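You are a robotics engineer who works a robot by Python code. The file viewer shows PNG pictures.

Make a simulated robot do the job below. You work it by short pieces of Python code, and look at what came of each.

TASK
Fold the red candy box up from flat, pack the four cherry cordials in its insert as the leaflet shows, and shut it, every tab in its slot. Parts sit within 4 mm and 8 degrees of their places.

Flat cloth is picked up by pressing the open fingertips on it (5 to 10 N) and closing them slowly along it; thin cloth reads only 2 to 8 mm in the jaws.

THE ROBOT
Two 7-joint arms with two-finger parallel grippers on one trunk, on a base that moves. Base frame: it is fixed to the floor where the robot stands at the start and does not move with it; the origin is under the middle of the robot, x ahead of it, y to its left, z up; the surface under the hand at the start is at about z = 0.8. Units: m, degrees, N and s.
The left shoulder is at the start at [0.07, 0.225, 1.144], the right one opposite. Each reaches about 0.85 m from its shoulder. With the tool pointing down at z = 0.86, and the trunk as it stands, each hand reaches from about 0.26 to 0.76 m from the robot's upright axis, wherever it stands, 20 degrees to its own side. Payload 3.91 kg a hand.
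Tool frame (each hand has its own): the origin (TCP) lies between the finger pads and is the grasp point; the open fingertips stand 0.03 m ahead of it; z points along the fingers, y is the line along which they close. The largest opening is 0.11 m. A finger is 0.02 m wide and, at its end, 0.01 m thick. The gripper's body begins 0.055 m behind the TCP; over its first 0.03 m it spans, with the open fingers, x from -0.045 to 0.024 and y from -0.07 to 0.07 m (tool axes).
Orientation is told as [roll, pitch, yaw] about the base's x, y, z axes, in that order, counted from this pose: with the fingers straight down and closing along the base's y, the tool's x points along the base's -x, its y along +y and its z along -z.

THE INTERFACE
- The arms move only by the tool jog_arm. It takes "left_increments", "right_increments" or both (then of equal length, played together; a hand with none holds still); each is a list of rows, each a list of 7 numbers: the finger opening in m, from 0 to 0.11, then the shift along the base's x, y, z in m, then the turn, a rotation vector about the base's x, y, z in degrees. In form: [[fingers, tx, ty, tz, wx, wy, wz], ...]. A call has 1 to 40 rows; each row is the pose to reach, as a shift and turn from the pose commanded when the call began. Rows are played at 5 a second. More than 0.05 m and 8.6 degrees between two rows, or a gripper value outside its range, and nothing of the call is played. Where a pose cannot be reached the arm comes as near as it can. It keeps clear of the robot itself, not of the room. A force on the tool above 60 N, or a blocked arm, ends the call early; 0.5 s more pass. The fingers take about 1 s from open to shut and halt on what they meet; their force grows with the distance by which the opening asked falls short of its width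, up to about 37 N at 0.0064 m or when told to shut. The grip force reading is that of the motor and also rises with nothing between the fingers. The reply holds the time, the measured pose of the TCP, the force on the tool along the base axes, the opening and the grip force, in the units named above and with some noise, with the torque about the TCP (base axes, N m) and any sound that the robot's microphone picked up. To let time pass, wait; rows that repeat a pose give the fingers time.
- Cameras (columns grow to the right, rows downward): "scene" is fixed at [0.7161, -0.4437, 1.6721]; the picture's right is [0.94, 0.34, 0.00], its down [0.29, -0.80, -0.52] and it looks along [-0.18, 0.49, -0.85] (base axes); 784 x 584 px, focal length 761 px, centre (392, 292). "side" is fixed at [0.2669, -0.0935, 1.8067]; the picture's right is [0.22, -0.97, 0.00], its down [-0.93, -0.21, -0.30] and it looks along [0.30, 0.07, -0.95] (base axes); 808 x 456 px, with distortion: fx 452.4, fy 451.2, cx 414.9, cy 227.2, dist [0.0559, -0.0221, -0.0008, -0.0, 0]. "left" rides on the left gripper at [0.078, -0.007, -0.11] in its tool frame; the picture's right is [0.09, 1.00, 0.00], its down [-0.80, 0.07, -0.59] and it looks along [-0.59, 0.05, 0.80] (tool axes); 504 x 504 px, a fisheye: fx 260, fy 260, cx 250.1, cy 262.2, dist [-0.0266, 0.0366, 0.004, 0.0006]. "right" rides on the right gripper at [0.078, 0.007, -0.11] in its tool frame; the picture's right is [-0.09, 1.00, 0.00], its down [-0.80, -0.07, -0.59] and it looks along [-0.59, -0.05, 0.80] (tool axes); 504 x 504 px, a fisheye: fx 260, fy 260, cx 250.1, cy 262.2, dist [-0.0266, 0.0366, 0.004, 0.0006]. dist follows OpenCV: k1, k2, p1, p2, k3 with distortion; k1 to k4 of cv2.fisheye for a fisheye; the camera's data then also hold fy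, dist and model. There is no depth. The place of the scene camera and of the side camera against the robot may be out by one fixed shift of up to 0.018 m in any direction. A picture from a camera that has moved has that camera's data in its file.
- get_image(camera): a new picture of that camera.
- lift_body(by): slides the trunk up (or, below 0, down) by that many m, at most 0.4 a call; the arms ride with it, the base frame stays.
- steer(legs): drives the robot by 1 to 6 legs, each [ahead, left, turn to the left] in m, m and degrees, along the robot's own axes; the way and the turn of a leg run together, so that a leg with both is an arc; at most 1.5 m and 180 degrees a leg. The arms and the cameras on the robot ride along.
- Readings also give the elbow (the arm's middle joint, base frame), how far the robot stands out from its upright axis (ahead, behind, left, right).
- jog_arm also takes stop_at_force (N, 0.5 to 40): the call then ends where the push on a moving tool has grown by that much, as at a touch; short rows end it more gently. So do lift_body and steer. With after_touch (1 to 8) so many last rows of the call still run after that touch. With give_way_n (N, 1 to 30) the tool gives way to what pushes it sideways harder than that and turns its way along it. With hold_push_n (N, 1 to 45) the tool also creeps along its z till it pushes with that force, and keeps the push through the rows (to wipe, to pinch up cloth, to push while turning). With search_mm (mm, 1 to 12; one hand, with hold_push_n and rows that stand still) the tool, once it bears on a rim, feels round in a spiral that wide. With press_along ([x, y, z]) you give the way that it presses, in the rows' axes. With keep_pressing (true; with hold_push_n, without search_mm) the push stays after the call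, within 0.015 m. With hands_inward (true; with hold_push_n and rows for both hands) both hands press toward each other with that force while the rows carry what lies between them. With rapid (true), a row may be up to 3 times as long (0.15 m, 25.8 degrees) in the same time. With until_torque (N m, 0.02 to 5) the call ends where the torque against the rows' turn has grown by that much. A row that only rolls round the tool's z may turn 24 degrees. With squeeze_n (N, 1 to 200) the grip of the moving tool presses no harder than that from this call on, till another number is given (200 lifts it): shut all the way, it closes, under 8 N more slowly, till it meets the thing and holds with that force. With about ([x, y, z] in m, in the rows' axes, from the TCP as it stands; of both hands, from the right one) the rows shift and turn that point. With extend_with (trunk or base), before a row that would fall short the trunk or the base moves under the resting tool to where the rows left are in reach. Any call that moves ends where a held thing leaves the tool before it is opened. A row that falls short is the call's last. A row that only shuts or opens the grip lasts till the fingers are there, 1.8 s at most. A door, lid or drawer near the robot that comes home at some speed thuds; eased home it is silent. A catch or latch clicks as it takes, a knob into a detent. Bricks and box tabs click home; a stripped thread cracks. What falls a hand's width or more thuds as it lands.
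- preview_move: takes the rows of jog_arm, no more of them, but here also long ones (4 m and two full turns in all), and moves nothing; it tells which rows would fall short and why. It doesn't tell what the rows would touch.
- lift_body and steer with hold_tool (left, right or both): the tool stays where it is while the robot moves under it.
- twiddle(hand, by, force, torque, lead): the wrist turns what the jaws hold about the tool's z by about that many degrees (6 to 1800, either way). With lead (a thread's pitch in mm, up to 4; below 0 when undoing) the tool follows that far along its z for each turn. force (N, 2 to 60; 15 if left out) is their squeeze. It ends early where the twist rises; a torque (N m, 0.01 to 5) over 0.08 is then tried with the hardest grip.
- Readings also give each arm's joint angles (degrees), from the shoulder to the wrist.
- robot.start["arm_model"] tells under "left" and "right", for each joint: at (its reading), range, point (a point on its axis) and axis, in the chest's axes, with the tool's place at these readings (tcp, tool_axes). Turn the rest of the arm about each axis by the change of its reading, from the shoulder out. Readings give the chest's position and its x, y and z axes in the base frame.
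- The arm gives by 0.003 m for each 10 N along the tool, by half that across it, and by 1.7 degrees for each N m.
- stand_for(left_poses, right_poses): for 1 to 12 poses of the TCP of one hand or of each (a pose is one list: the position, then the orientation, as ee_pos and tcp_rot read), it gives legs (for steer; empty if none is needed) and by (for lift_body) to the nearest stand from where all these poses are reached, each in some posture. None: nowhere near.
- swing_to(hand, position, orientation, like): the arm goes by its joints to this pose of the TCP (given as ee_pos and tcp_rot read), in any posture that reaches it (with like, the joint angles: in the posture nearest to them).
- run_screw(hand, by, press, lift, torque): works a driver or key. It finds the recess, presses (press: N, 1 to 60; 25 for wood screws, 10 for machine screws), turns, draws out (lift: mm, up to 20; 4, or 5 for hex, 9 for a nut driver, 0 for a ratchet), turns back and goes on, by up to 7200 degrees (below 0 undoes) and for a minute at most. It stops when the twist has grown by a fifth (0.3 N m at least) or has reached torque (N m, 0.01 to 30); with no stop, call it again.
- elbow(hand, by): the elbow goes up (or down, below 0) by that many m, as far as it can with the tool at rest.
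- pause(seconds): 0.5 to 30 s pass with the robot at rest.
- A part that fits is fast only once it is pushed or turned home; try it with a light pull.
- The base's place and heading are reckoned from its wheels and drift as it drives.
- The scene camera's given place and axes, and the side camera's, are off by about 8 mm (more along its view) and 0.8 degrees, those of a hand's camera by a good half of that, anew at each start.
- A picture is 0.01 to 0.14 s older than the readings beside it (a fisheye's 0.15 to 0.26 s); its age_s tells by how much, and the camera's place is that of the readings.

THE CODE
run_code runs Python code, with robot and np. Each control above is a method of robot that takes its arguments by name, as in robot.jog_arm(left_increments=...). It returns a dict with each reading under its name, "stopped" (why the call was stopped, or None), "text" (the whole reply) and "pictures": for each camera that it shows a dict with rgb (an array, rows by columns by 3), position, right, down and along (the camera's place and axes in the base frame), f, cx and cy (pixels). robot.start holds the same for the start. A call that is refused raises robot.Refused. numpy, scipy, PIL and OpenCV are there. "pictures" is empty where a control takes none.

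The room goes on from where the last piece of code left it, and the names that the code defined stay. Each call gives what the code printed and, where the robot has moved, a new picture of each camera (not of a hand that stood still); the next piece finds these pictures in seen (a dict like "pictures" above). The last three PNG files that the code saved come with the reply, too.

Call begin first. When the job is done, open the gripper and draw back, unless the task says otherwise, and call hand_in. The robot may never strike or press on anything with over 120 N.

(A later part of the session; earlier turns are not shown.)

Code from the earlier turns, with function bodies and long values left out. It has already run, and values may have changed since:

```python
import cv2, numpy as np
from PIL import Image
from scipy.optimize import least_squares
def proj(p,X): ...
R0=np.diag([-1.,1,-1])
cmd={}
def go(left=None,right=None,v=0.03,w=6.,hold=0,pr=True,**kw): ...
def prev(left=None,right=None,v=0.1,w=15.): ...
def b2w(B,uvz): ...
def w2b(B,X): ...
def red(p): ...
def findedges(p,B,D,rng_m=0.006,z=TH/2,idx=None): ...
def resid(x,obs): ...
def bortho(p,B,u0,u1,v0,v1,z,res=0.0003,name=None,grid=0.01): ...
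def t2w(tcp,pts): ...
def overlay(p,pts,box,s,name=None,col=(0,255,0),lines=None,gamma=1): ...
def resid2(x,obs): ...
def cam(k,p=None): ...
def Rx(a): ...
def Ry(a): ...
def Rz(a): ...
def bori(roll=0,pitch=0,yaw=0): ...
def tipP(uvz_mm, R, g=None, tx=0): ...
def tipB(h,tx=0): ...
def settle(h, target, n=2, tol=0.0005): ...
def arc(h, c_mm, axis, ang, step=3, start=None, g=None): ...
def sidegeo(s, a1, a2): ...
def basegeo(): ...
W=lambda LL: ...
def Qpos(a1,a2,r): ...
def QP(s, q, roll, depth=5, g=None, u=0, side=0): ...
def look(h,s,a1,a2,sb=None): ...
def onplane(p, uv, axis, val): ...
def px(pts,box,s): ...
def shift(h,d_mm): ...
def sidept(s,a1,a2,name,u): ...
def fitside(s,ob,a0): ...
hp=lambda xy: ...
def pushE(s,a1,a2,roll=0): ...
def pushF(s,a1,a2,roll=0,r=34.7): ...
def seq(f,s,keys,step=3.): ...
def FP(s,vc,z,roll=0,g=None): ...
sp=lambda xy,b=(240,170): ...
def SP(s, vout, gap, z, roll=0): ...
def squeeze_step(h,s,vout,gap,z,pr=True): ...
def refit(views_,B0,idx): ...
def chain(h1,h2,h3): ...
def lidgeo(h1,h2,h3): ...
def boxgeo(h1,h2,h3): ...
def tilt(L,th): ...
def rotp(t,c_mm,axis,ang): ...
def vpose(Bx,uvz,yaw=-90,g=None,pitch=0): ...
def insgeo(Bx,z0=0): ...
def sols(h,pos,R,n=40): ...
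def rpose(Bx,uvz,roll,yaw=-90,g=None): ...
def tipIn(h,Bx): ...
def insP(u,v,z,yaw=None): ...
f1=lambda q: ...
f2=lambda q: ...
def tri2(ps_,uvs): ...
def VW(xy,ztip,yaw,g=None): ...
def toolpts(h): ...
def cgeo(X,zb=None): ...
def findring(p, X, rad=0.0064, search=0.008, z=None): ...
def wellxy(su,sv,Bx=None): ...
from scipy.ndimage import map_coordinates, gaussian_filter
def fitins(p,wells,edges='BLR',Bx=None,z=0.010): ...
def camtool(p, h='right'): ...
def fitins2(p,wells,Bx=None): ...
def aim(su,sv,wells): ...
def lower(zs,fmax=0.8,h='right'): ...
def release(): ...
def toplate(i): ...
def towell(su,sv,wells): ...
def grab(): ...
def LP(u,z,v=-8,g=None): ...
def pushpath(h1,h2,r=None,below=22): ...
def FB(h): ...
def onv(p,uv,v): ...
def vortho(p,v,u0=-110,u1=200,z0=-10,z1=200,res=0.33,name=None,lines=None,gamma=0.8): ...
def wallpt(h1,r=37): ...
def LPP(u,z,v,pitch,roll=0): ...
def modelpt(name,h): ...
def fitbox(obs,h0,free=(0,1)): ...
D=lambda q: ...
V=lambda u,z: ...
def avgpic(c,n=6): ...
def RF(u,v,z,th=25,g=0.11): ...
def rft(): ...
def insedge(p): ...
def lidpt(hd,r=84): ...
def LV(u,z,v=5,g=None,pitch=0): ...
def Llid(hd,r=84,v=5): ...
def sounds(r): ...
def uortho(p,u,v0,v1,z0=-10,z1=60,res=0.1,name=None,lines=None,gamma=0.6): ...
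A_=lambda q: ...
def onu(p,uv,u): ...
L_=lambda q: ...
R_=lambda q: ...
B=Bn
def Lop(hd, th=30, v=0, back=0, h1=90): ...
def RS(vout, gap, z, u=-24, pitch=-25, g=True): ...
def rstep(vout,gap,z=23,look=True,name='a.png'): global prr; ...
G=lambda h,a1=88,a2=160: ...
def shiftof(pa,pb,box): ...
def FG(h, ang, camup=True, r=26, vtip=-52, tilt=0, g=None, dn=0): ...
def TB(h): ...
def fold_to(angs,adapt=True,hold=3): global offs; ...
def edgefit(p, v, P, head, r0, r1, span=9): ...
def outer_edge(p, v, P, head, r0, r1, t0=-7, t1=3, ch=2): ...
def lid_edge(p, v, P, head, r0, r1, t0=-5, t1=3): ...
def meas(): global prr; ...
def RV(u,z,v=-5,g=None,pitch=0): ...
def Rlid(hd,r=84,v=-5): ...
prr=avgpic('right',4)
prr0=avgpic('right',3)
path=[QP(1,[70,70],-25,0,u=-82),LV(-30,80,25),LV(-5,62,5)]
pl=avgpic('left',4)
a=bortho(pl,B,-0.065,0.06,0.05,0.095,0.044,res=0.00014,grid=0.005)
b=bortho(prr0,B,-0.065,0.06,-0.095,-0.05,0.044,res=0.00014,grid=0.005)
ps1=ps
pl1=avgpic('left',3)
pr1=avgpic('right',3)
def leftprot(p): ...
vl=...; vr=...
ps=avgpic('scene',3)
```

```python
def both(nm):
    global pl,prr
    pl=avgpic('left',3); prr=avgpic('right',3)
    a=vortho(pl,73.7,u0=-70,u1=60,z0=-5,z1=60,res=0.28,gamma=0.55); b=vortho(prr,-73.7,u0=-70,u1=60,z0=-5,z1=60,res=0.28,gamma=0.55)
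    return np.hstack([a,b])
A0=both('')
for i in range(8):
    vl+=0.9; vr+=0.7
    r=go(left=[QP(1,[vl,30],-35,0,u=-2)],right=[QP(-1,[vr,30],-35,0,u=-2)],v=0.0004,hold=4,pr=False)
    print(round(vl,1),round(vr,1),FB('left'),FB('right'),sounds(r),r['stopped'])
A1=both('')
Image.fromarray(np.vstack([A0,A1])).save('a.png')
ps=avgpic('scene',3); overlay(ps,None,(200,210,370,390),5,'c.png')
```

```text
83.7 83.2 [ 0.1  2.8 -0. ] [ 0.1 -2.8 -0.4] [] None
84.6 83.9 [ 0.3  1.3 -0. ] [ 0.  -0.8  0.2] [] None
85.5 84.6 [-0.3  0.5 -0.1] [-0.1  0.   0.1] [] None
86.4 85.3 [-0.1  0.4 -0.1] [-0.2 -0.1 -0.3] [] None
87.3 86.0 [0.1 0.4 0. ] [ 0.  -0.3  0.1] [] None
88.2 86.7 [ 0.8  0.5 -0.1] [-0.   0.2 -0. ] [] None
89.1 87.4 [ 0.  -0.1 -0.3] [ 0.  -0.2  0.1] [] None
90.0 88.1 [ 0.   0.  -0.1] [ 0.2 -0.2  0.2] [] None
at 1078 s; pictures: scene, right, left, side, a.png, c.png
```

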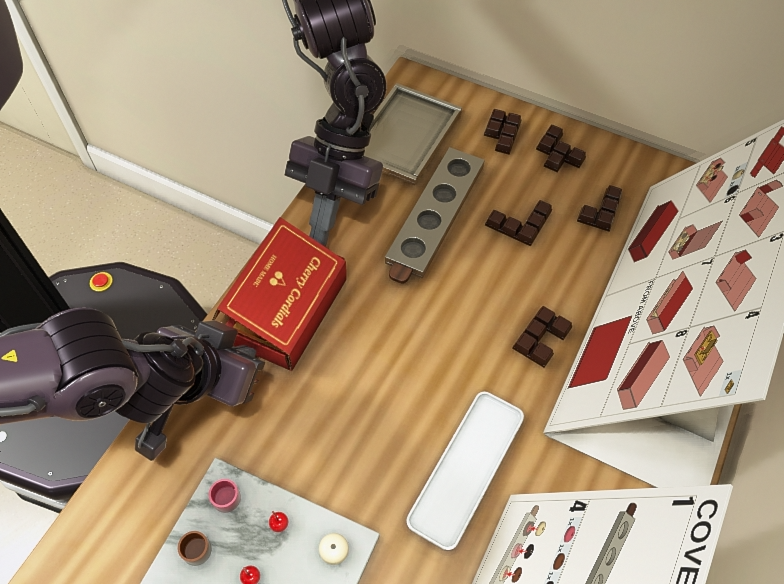

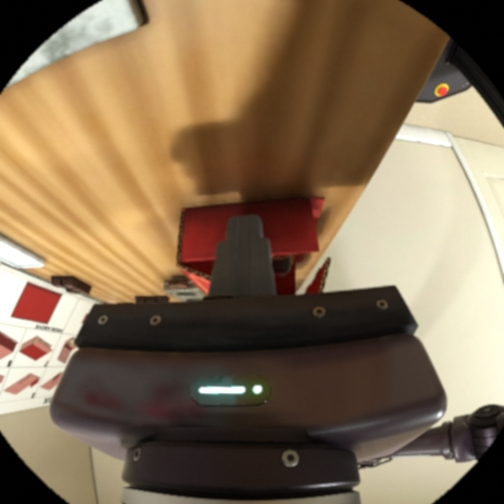

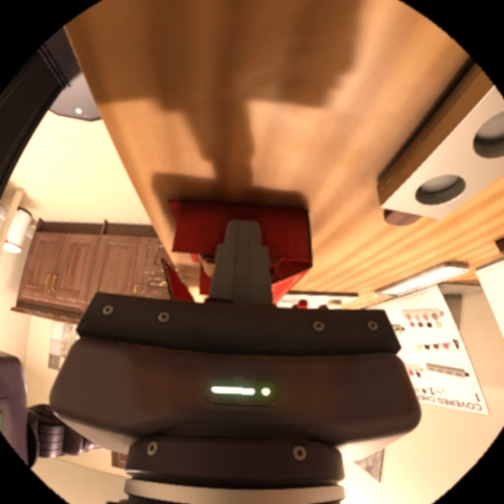

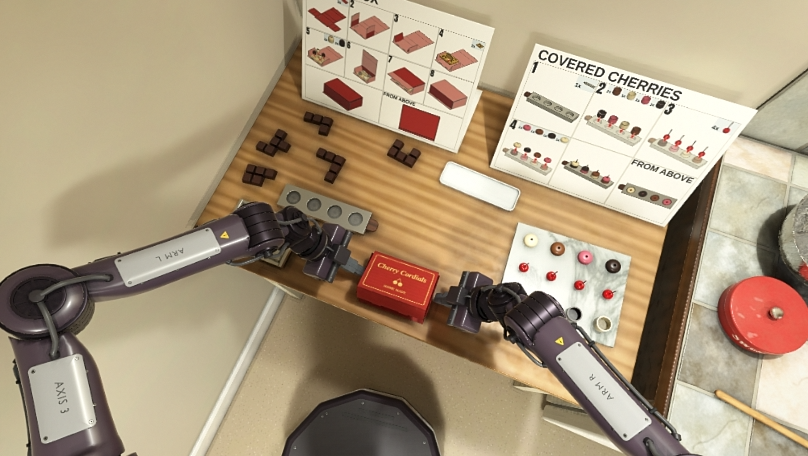

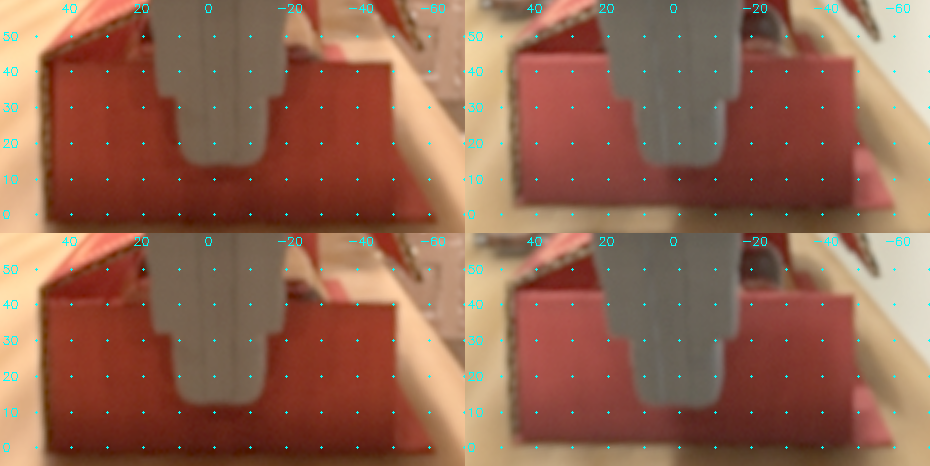

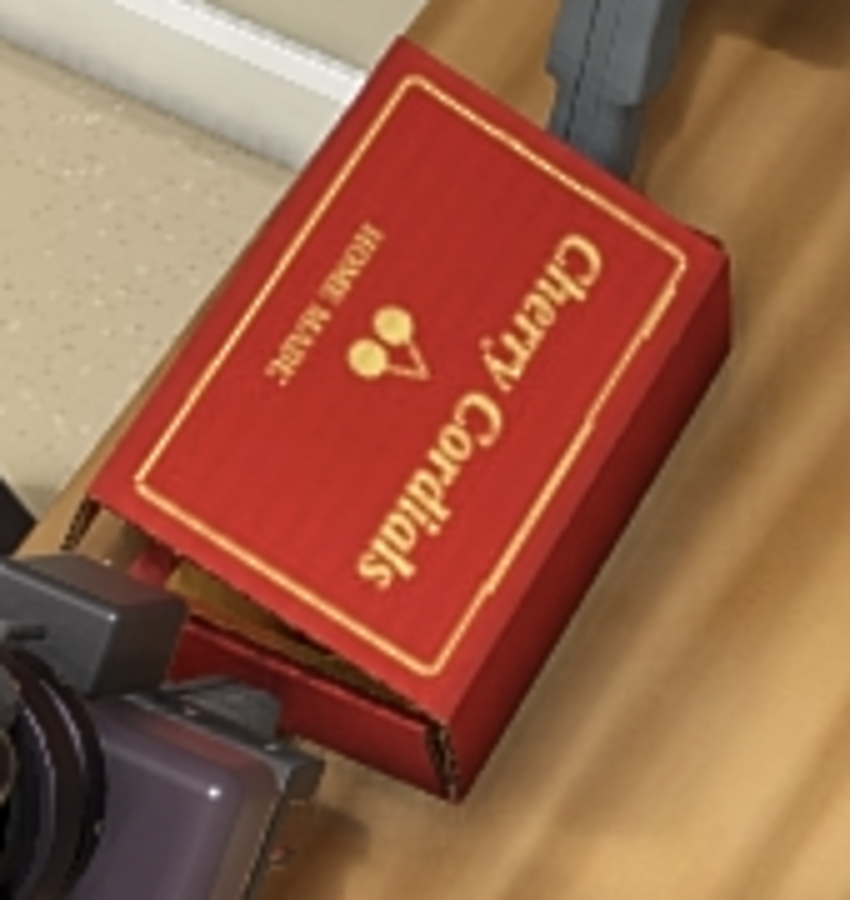

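```python
r=go(left=[QP(1,[100,34],-35,0,u=-2)],right=[QP(-1,[104,36],-35,0,u=-2)],v=0.004,pr=False)
path=[QP(1,[96,50],-25,0,u=-60),LV(-112,45,60),LV(-120,14,-28)]
prev(left=path)
r=go(left=path,v=0.012,hold=3,stop_at_force=4)
pl=avgpic('left',6)
print(np.round(w2b(B,pl['position'])*1000,1))
overlay(pl,None,(280,90,400,290),4.5,'a.png',gamma=0.55)
im=bortho(pl,B,-0.068,-0.025,-0.085,0.095,0.003,res=0.00015,grid=0.005)
Image.fromarray((255*(im/255.)**0.55).astype(np.uint8)).save('b.png')
uortho(pl,-49.5,-90,95,z0=-12,z1=55,res=0.15,name='c.png',gamma=0.5)
```

```text
every row is in reach
L [ 0.3089 -0.0314  0.8439] [  0.    0.  -95.9] F [ 0.1 -0.1 -0.1] T [ 0.   -0.01  0.  ] w 0.0 g 28.7 q [ 107    4 -117  103  -61   11   92] el [0.28 0.23 1.24]
R [ 0.4185 -0.1382  0.862 ] [ -0.1 -35.   84.3] F [-0.2  0.1 -0. ] T [ 0.01  0.04 -0.04] w 0.0 g 27.1 q [ 102   52 -121  102  -37   21   61] el [ 0.19 -0.45  1.19]
t 1089.5 stopped None ["left joints allow a turn about the tool's z of: [190.0, -90.0]"]
[[-122.6   59.4  161.9]]
at 1092 s; pictures: scene, right, left, side, a.png, b.png, c.png
```

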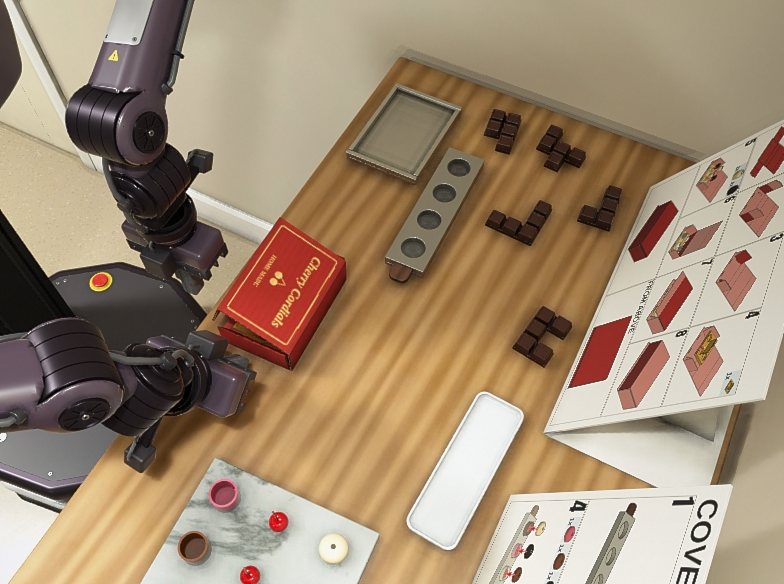

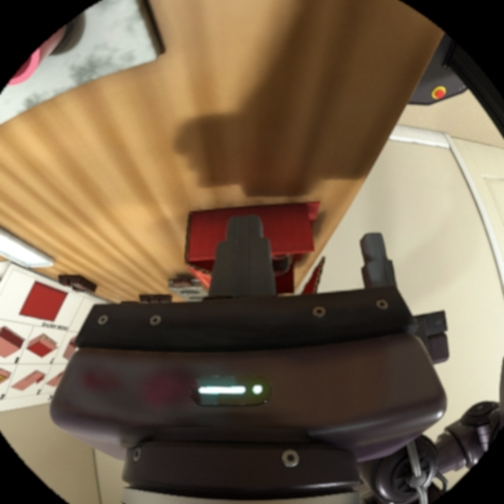

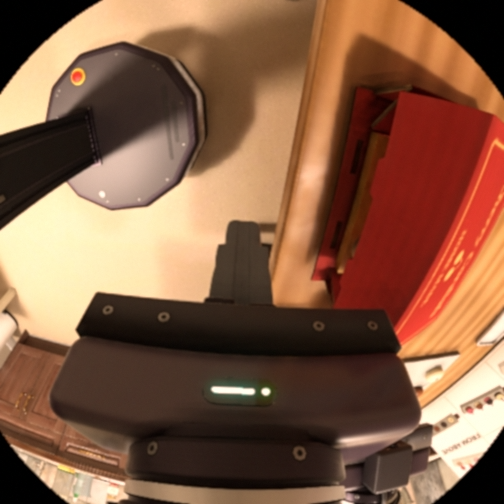

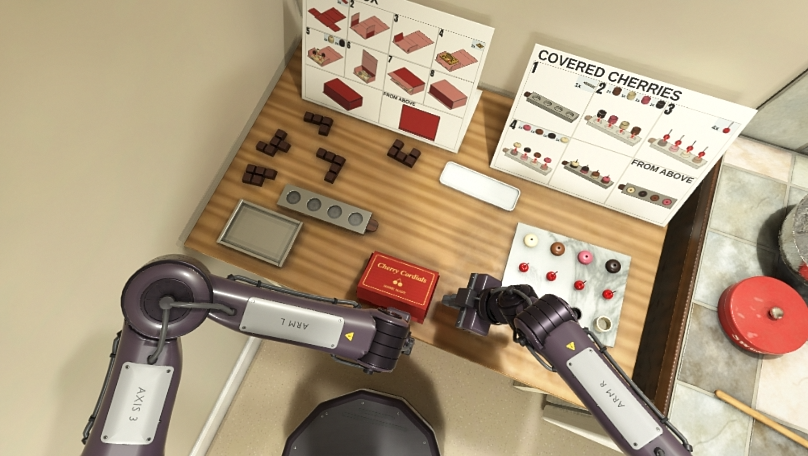

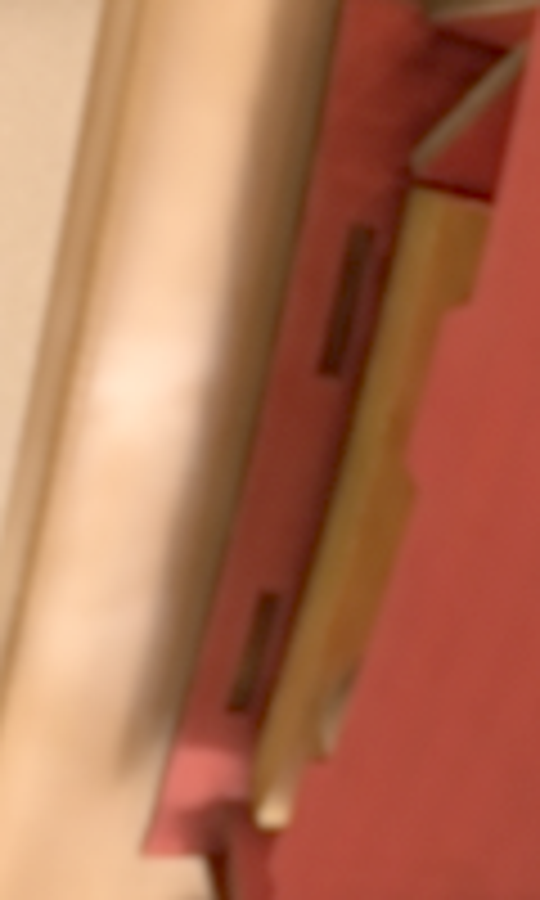

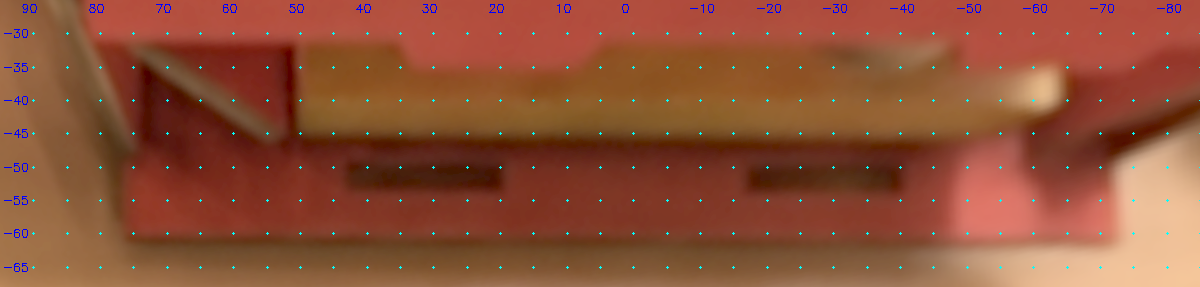

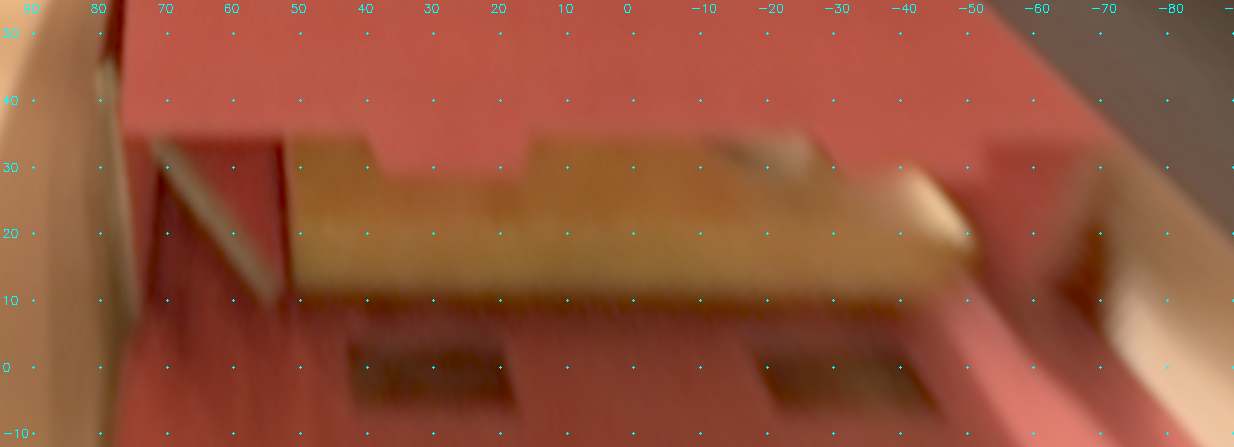

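```python
Bold=B.copy()
B=B.copy(); B[:2]+= (Rz(B[2])@np.array([-2.3,0.7,0]))[:2]/1000
G=lambda h,l=(88,160),r_=(87,160): W(sidegeo(1,*l)+sidegeo(-1,*r_)+basegeo()+lidgeo(*h))
hn=np.array([90,66.5,93.4])
ps=avgpic('scene',3)
overlay(ps,None,(205,205,360,380),5,'a.png',lines=G(hn,(84,152)))
overlay(pl,None,(300,70,504,340),3.3,'b.png',lines=G(hn,(84,152)),gamma=0.6)
def LIP(z=0,u=-54,v=-52,pitch=-55,roll=-12):
    # right closed fingers: lowest corner of the front finger on the lip
    R=Rz(B[2])@Rx(-roll)@Ry(pitch)@Rz(90)@R0
    p=np.radians(-pitch); tip=np.array([u+9*np.cos(p),v,2+9*np.sin(p)+z+10*abs(np.sin(np.radians(roll)))])
    return (b2w(B,tip/1000.)[0]-R@np.array([0,0,0.03]),R,None)
def Lop2(hd,v=45,back=0,h1=90,h3=93.4):
    E=chain(h1,hd-h1,h3)[3]; th=np.interp(hd,[90,157],[20,50]); t=np.radians(th)
    up=np.array([-np.sin(t),np.cos(t)]); rear=np.array([np.cos(t),np.sin(t)]); tip=E-11*up-(10+back)*rear
    return LV(tip[0],tip[1],v,pitch=-th)
prev(right=[QP(-1,[104,50],-25,0,u=-70),LIP(20,-70,roll=0),LIP(0,roll=0)],left=[LV(-120,30,45),Lop2(157,v=58,back=18),Lop2(157,v=58,back=3)])
prev(left=[LV(-120,30,45)]+[Lop2(h,v=58) for h in (157,145,130,115,100,90)])
```

```text
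right hand would fall short: row 6 (row 6: the arm would meet the other arm; short by 0.012 m and 9.0 degrees; the last pose is in reach with the trunk moved by 0.05 m; with extend_with the robot looks for a place from which the rows are in reach)
every row is in reach
at 1093 s; pictures: scene, side, a.png, b.png
```

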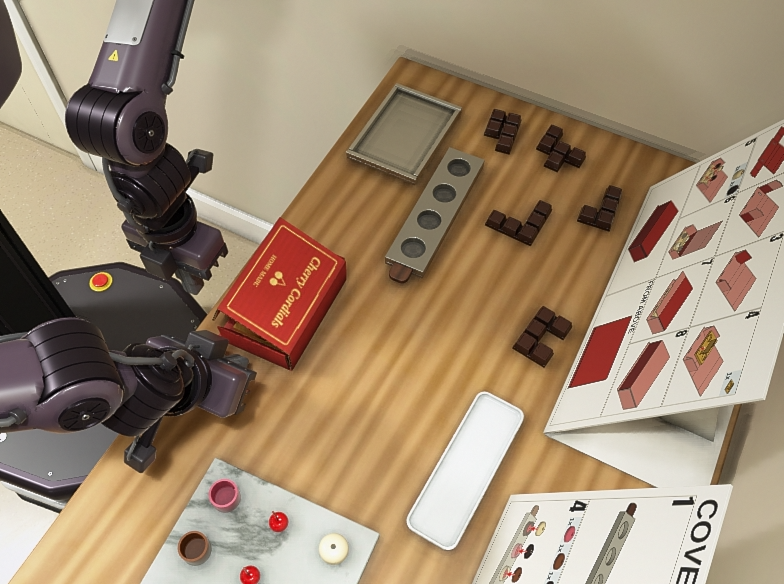

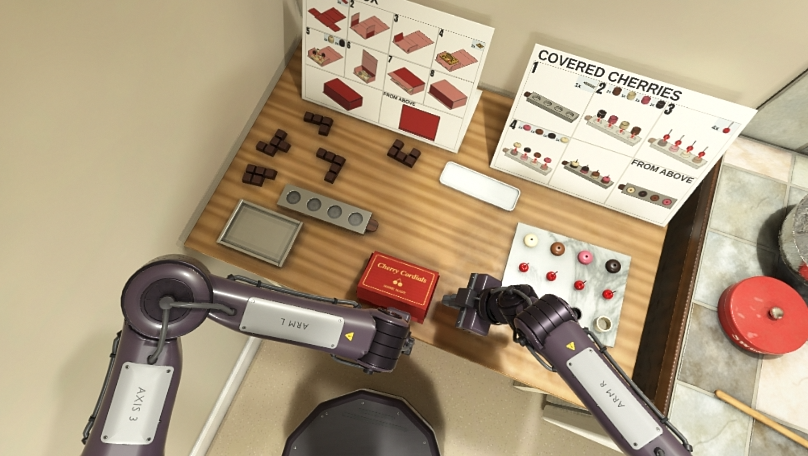

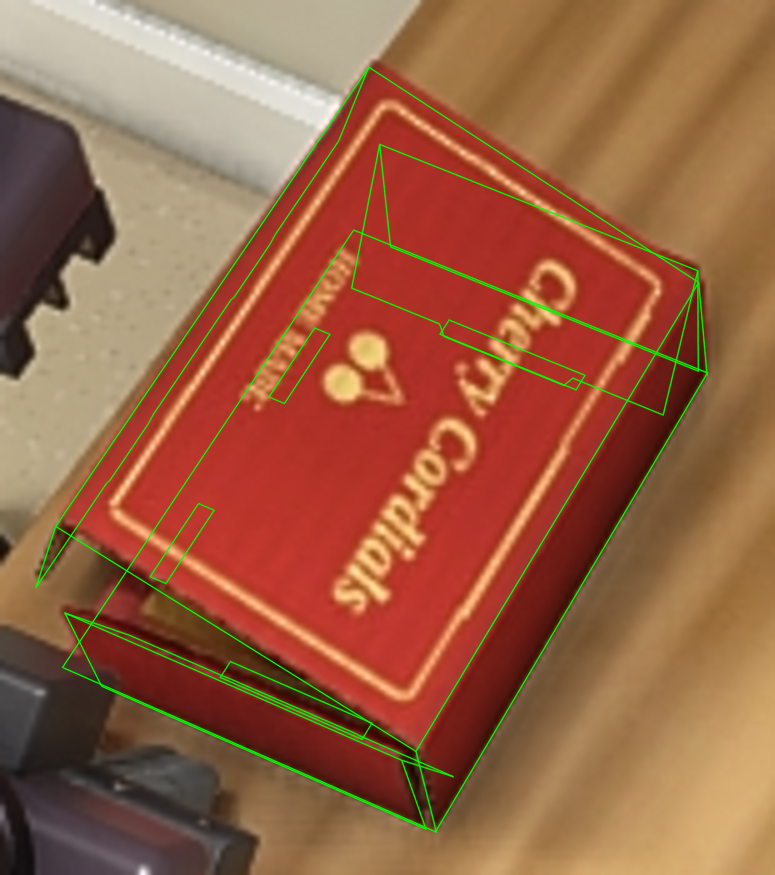

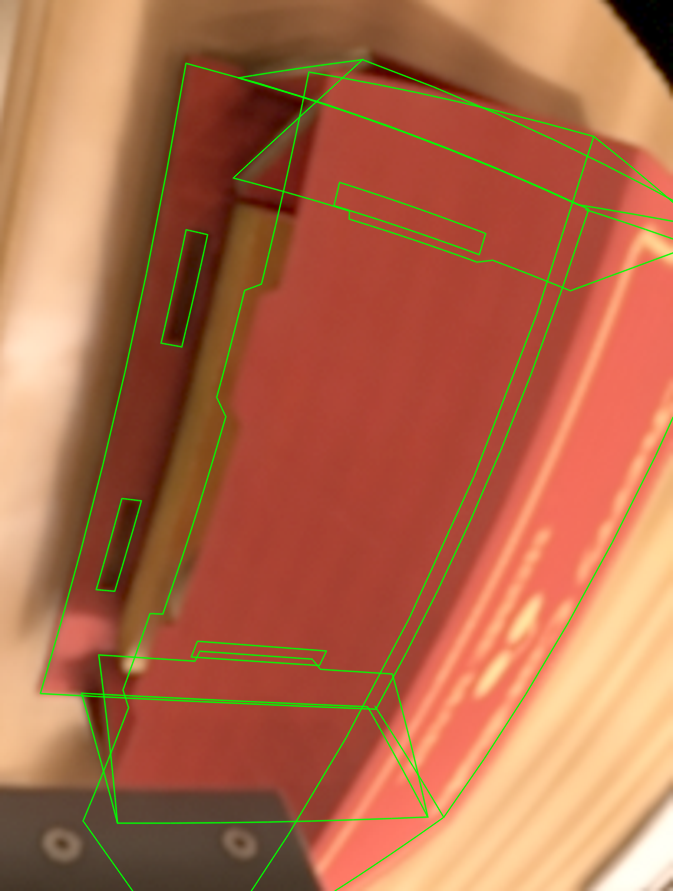

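```python
B[:2]+= (Rz(B[2])@np.array([0.4,0.4,0]))[:2]/1000
hn=np.array([90,64.8,93.4])
pathL=[LV(-125,35,45),Lop2(155,v=30,back=20)]
pathR=[QP(-1,[110,58],-45,0,g=0.11,u=4.0),QP(-1,[92,42],-45,0,g=0.11,u=4.0)]
prev(left=pathL,right=pathR)
r=go(left=pathL,right=pathR,v=0.01,hold=4,stop_at_force=4)
prr=avgpic('right',3); pl=cam('left')
overlay(prr,None,(110,150,390,320),3.2,'a.png',lines=G(hn,(84,152)),gamma=0.7)
overlay(pl,None,(150,60,400,320),3.2,'b.png',lines=G(hn,(84,152)),gamma=0.7)
print(tipB('left'),tipB('right'))
```

```text
every row is in reach
L [0.3448 0.0231 0.8384] [ 49.2   0.1 -96.2] F [ 0.1 -0.3  0.4] T [-0.01 -0.03  0.  ] w 0.0 g 28.7 q [ 105   -2 -131  121  -70  -51  121] el [0.28 0.2  1.23]
R [ 0.4233 -0.1285  0.8628] [ -0.1 -44.8  84. ] F [ 0.3  0.1 -0.1] T [ 0.01  0.   -0.02] w 0.1102 g 0.0 q [  96   56 -118  101  -30   26   59] el [ 0.17 -0.47  1.17]
t 1099.0 stopped None ["left joints allow a turn about the tool's z of: [70.0, -70.0]", "right joints allow a turn about the tool's z of: [120.0, -240.0]"]
[-67.3  29.5  18.5] [  4.1 -91.7  41.2]
at 1100 s; pictures: scene, right, left, side, a.png, b.png
```

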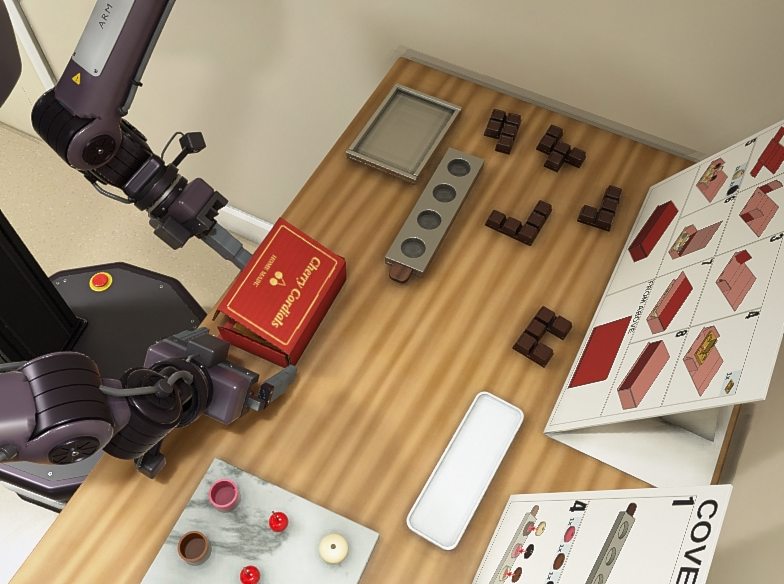

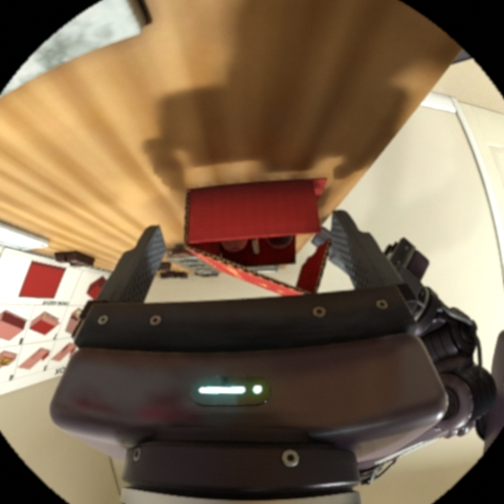

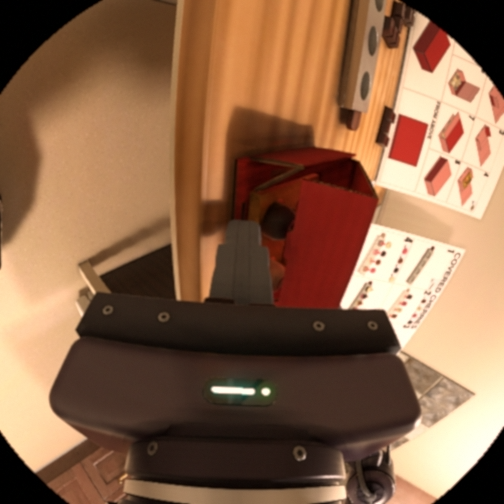

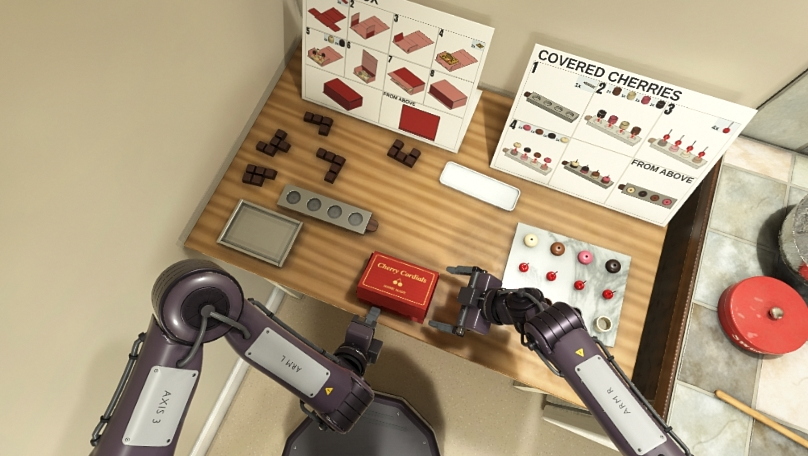

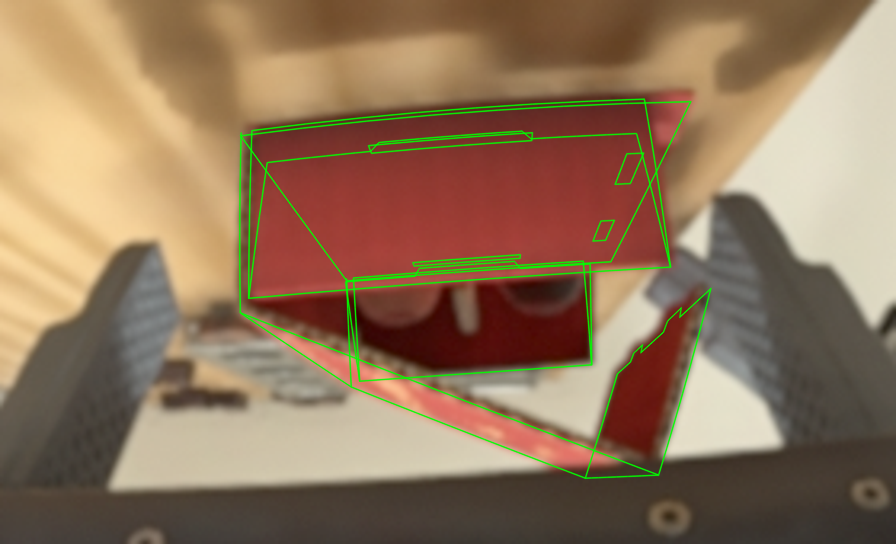

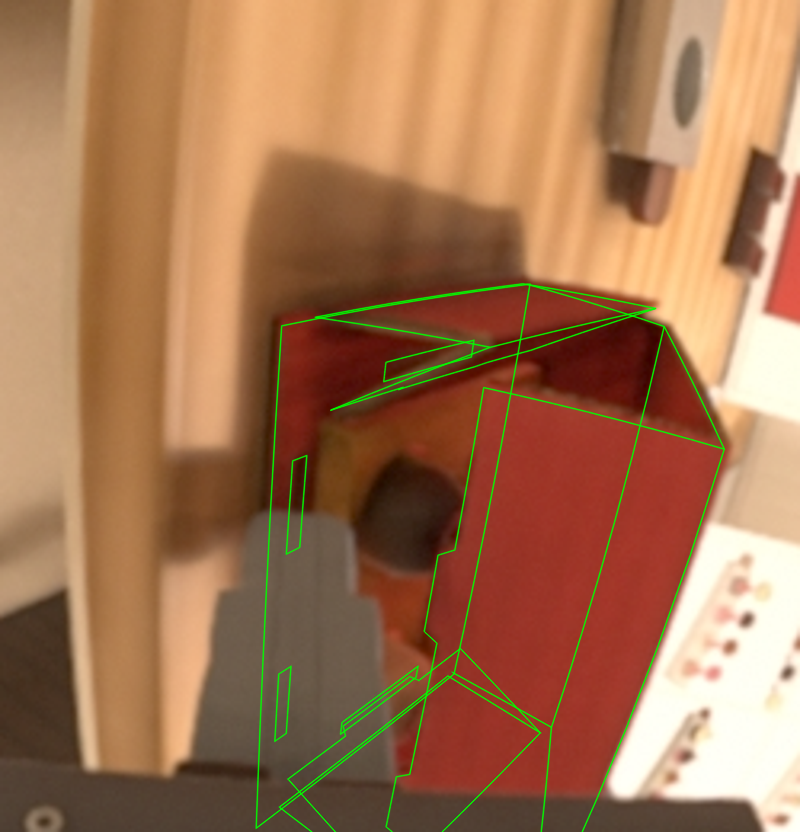

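```python
r=go(left=[Lop2(155,v=4,back=20)],right=[QP(-1,[58.5,12.5],-45,0,u=4.0)],v=0.004,hold=3,stop_at_force=2.5)
print(tipB('right'),FB('right'))
if not r['stopped']:
    for i in range(12):
        r=go(right=[shift('right',(0,0,-0.7))],v=0.0004,hold=3,pr=False); F=FB('right')
        print(np.round(w2b(B,cmd['right'][0]+cmd['right'][1]@np.array([0,0,0.03]))[0]*1000,1),F,TB('right'))
        if F[2]>5.5 or r['stopped']: break
prr=avgpic('right',3); pl=avgpic('left',3)
overlay(prr,None,(130,160,390,320),3.4,'a.png',gamma=0.7)
overlay(pl,None,(190,140,330,310),5,'b.png',gamma=0.6)
```

```text
L [ 0.3423 -0.001   0.8384] [ 49.2   0.1 -96.2] F [ 0.2  0.1 -0. ] T [ 0.04 -0.01  0.02] w 0.0 g 28.9 q [ 103   -6 -128  118  -74  -50  123] el [0.28 0.18 1.22]
R [ 0.4285 -0.0953  0.8348] [ -0.1 -44.8  84. ] F [ 0.2  0.1 -0.2] T [0.01 0.   0.02] w 0.1102 g 0.1 q [  92   49 -118   98  -25   23   60] el [ 0.2  -0.44  1.16]
t 1103.2 stopped None ["left joints allow a turn about the tool's z of: [70.0, -60.0]", "right joints allow a turn about the tool's z of: [120.0, -240.0]"]
[  5.8 -58.2  13.2] [ 0.2  0.1 -0.2]
[  4.  -58.5  11.8] [-0.  0. -0.] [ 0.02  0.   -0.01]
[  4.  -58.5  11.1] [0.3 0.1 0.2] [ 0.01  0.01 -0.01]
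[  4.  -58.5  10.4] [ 0.1 -0.1 -0.3] [ 0.01  0.02 -0.01]
[  4.  -58.5   9.7] [ 0.3 -0.1 -0.1] [0.02 0.03 0.02]
[  4.  -58.5   9. ] [0.5 0.4 1.5] [ 0.02  0.06 -0.02]
[  4.  -58.5   8.3] [1.  0.7 2.6] [ 0.09  0.12 -0.01]
[  4.  -58.5   7.6] [0.9 0.9 4.3] [ 0.1   0.21 -0.07]
[  4.  -58.5   6.9] [0.6 0.3 6.4] [ 0.09  0.3  -0.04]
at 1114 s; pictures: scene, right, left, side, a.png, b.png
```

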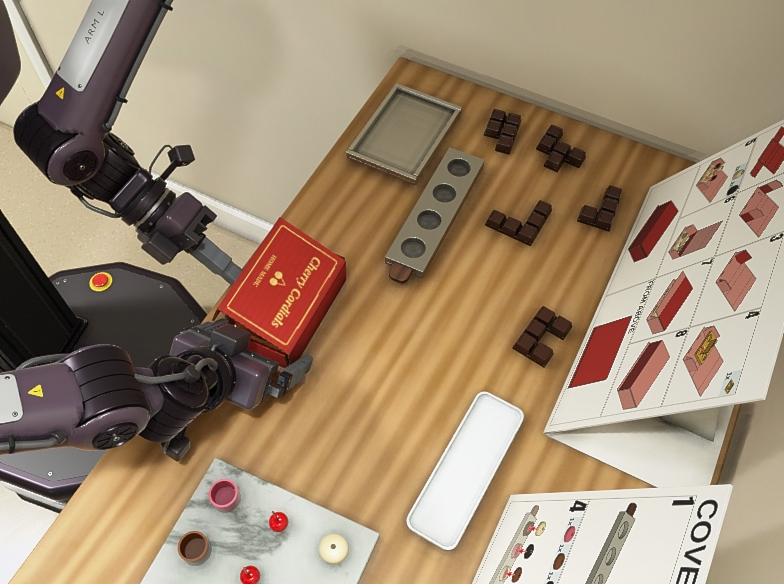

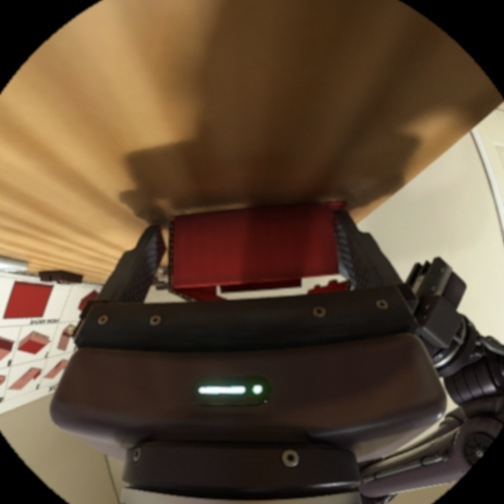

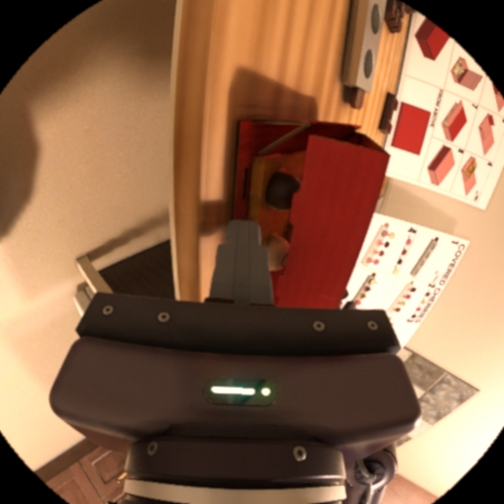

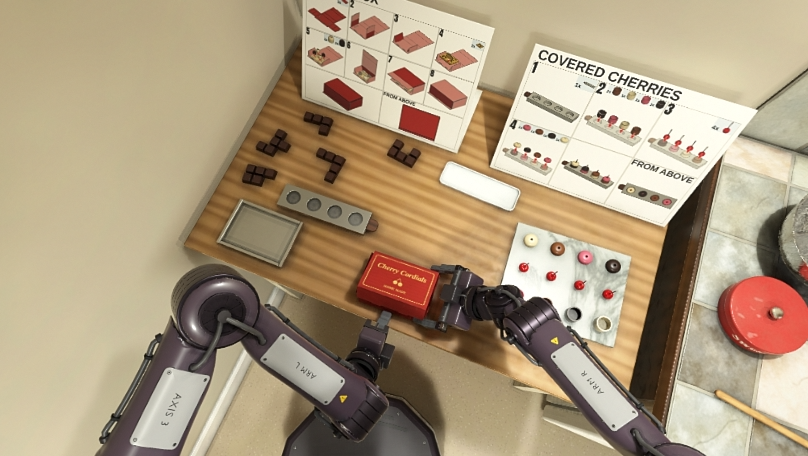

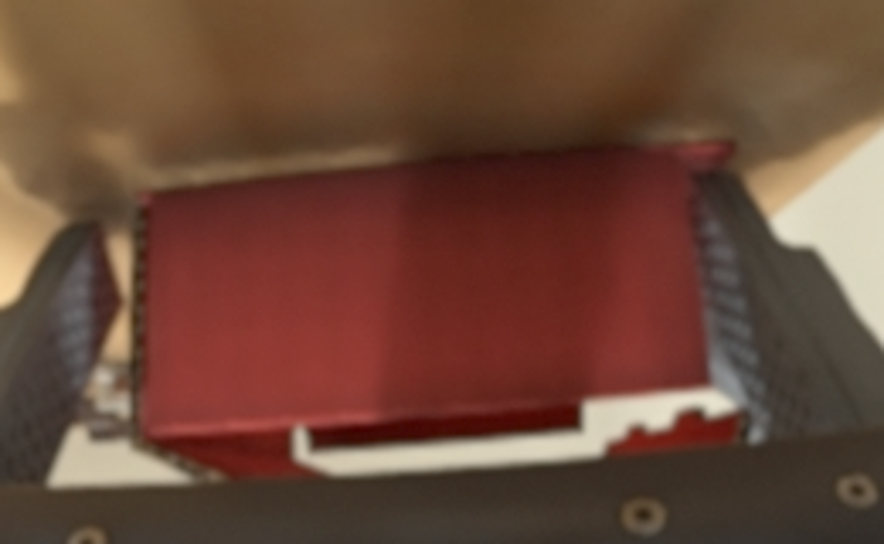

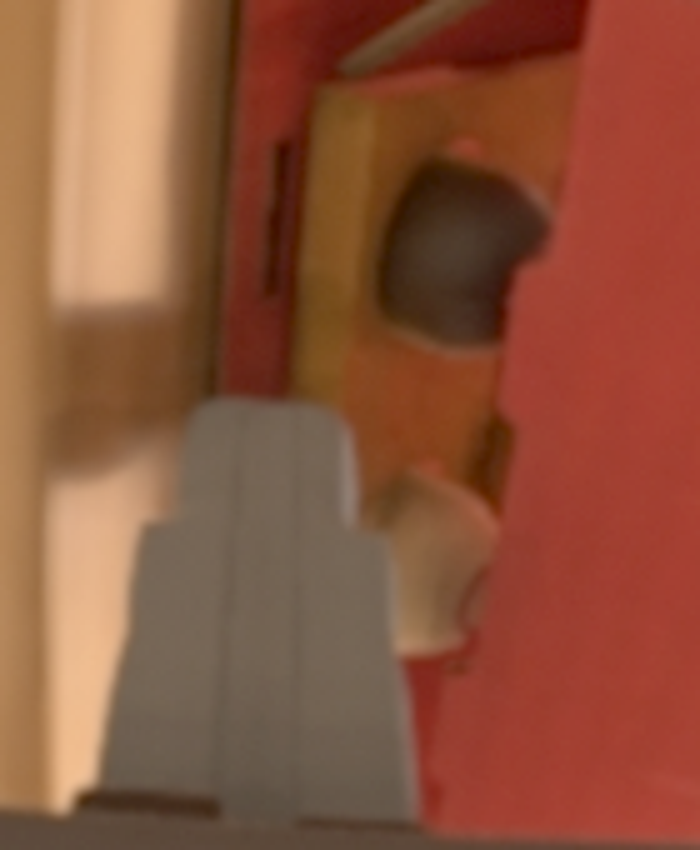

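```python
r=go(left=[Lop2(156,v=4,back=3)],v=0.003,hold=2,pr=False); print(tipB('left'),FB('left'))
for hd in (152,146,139,132,125):
    r=go(left=[Lop2(hd+3,v=4),Lop2(hd,v=4)],v=0.004,hold=2,pr=False)
    print(hd,tipB('left'),FB('left'),FB('right'),r['stopped'],sounds(r))
    if r['stopped'] or np.linalg.norm(FB('left'))>3: break
ps=cam('scene'); pl=cam('left')
overlay(ps,None,(190,160,390,390),3.6,'a.png',lines=G((90,35,93.4),(84,152)))
overlay(pl,None,(150,80,400,320),3.2,'b.png',lines=G((90,35,93.4),(84,152)),gamma=0.7)
```

```text
[-57.    3.8  29.3] [ 0.3  0.2 -0.4]
152 [-54.3   5.2  39.4] [-0.  -0.2  0.4] [0.8 0.3 6.5] None []
146 [-53.9   4.9  50. ] [-0.1  0.1 -0.1] [ 0.6 -0.3  6.2] None []
139 [-51.8   4.1  61.9] [-0.4  0.1  0.1] [0.7 0.5 6.3] None []
132 [-47.6   5.4  73.9] [-0.5  0.1 -0.2] [0.7 0.2 6.5] None []
125 [-44.1   3.6  85.1] [-0.  -0.2 -0.1] [0.4 0.4 6.4] None []
at 1123 s; pictures: scene, left, side, a.png, b.png
```

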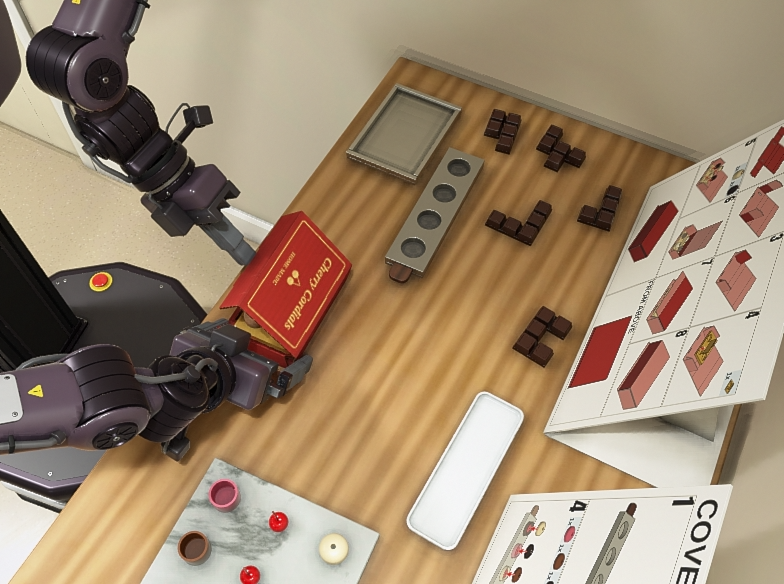

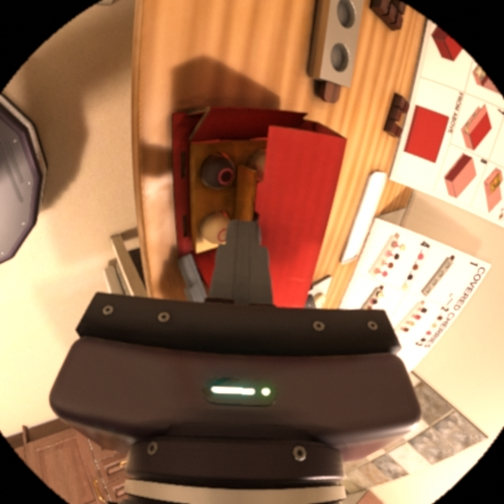

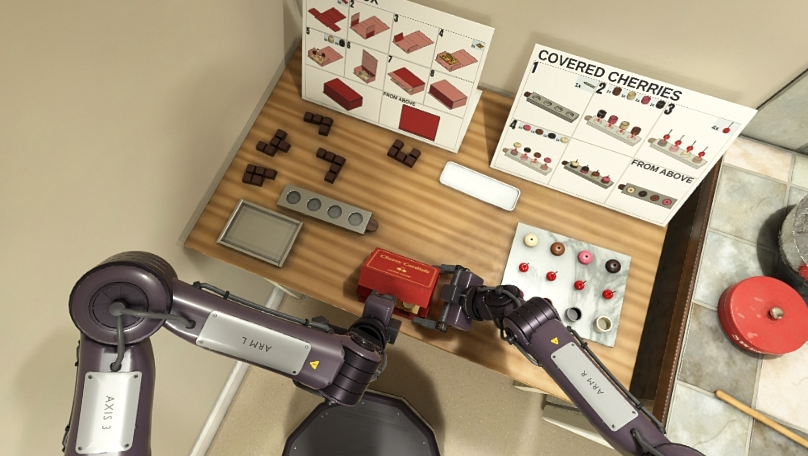

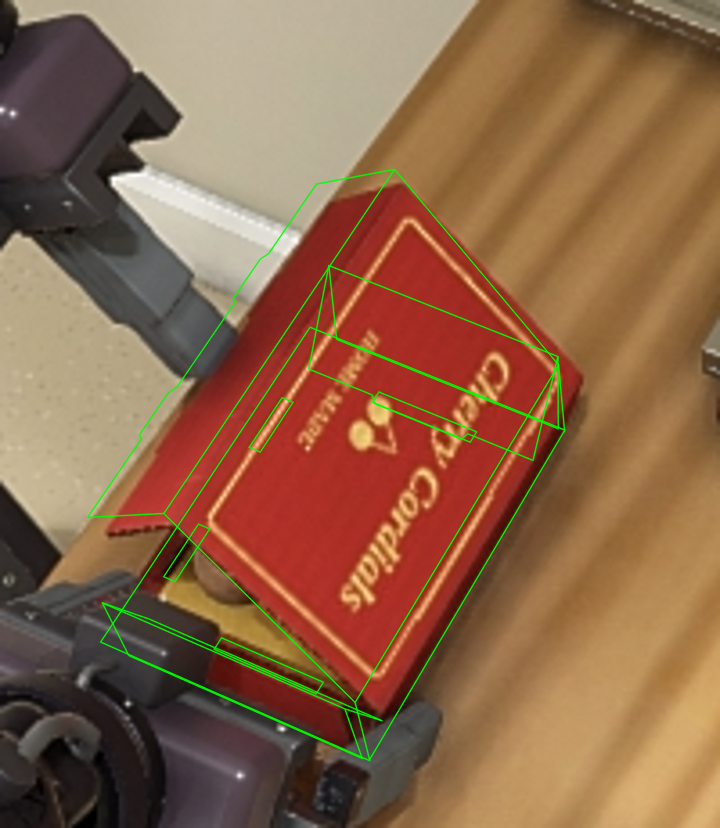

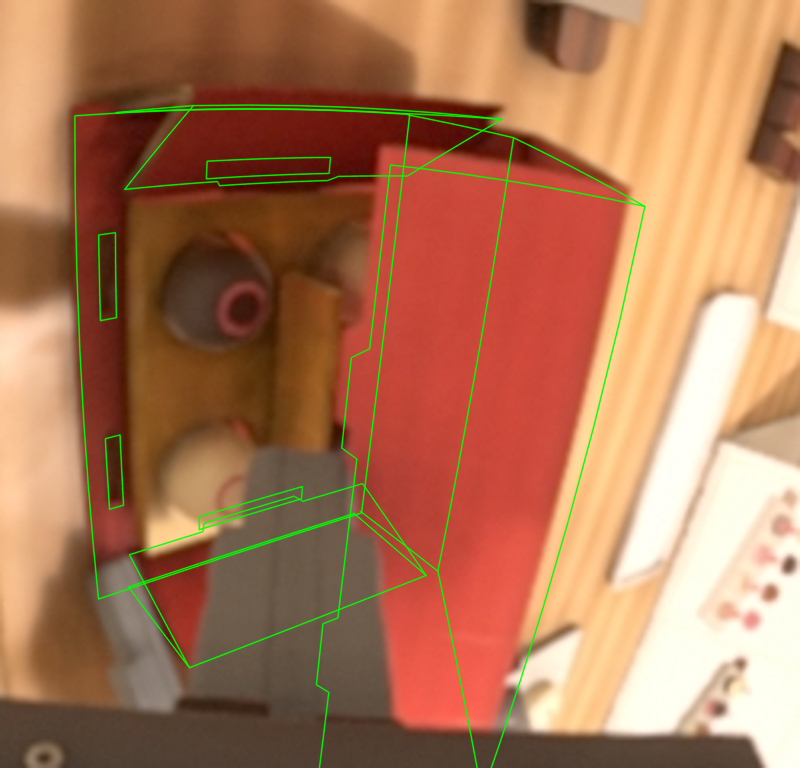

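```python
def fith(p,pts,h0,box,s):
    obs=[(n,(np.array(uv)+0.5)/s+np.array(box)-0.5) for n,uv in pts]
    f=lambda h: np.concatenate([proj(p,b2w(B,[modelpt(n,h)]))[0]-uv for n,uv in obs])
    o=least_squares(f,np.array(h0,float)); print(np.round(o.x,1),np.round(o.fun,1)); return o.x
hn=fith(ps,[('P2L',(583,380)),('P2R',(378,715)),('P3L',(402,184)),('P3R',(170,524)),('ER',(108,533)),('EL',(330,202))],(80,50,93),(190,160),3.6)
print(np.round(chain(*hn),1))
```

```text
[78.1 51.9 92.7] [-0.4 -1.3  0.4 -0.3  0.  -0.3  0.9  0.6 -1.   0.8  0.1  0.4]
[[ 49.5   1. ]
 [ 58.7  44.5]
 [ -4.9 120.4]
 [-36.5  91.2]
 [-38.7  89.2]]
at 1123 s; pictures: none, as the robot has not moved
```

```python
for hd in (124,117,110,103,96):
    r=go(left=[Lop2(hd+3,v=4,h1=78),Lop2(hd,v=4,h1=78)],v=0.004,hold=2,pr=False)
    print(hd,tipB('left'),FB('left'),FB('right'),r['stopped'],sounds(r))
    if r['stopped'] or np.linalg.norm(FB('left'))>3: break
r=go(left=[Lop2(104,v=4,h1=78),Lop2(112,v=4,h1=78,back=3),Lop2(120,v=4,h1=78,back=12)],v=0.005,hold=3)
ps=cam('scene'); pl=avgpic('left',3)
overlay(ps,None,(190,160,390,390),3.6,'a.png',lines=G((78,30,92.7),(82,152)))
overlay(pl,None,(130,80,380,320),3.2,'b.png',lines=G((78,30,92.7),(82,152)),gamma=0.7)
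```

```text
124 [-33.1   4.8  86.9] [-0.7 -0.4 -0.4] [0.6 0.2 6.2] None []
117 [-24.7   3.5  96.5] [-0.7  0.4 -0.4] [0.6 0.4 6.5] None []
110 [-18.4   3.7 106.6] [-0.5  0.7 -0.1] [ 0.7 -0.1  6.3] None []
103 [ -9.3   4.1 115. ] [-0.5 -0.1  0. ] [ 0.8 -0.1  6.7] None []
96 [  2.1   5.3 120.9] [-1.1 -0.2  0.4] [0.5 0.7 6.3] None []
L [ 0.3766 -0.0045  0.9109] [ 33.4   0.1 -96.2] F [ 0.   0.2 -0. ] T [ 0.   -0.02 -0.03] w 0.0 g 28.8 q [ 115    9 -116  116  -65  -20   99] el [0.27 0.26 1.28]
R [ 0.4271 -0.0963  0.8303] [  0.7 -45.1  83.4] F [0.9 0.2 5.9] T [ 0.13  0.39 -0.06] w 0.1102 g 0.1 q [  91   49 -118   98  -25   23   61] el [ 0.2  -0.44  1.16]
t 1133.9 stopped None ["left joints allow a turn about the tool's z of: [200.0, -80.0]"]
at 1135 s; pictures: scene, left, side, a.png, b.png
```

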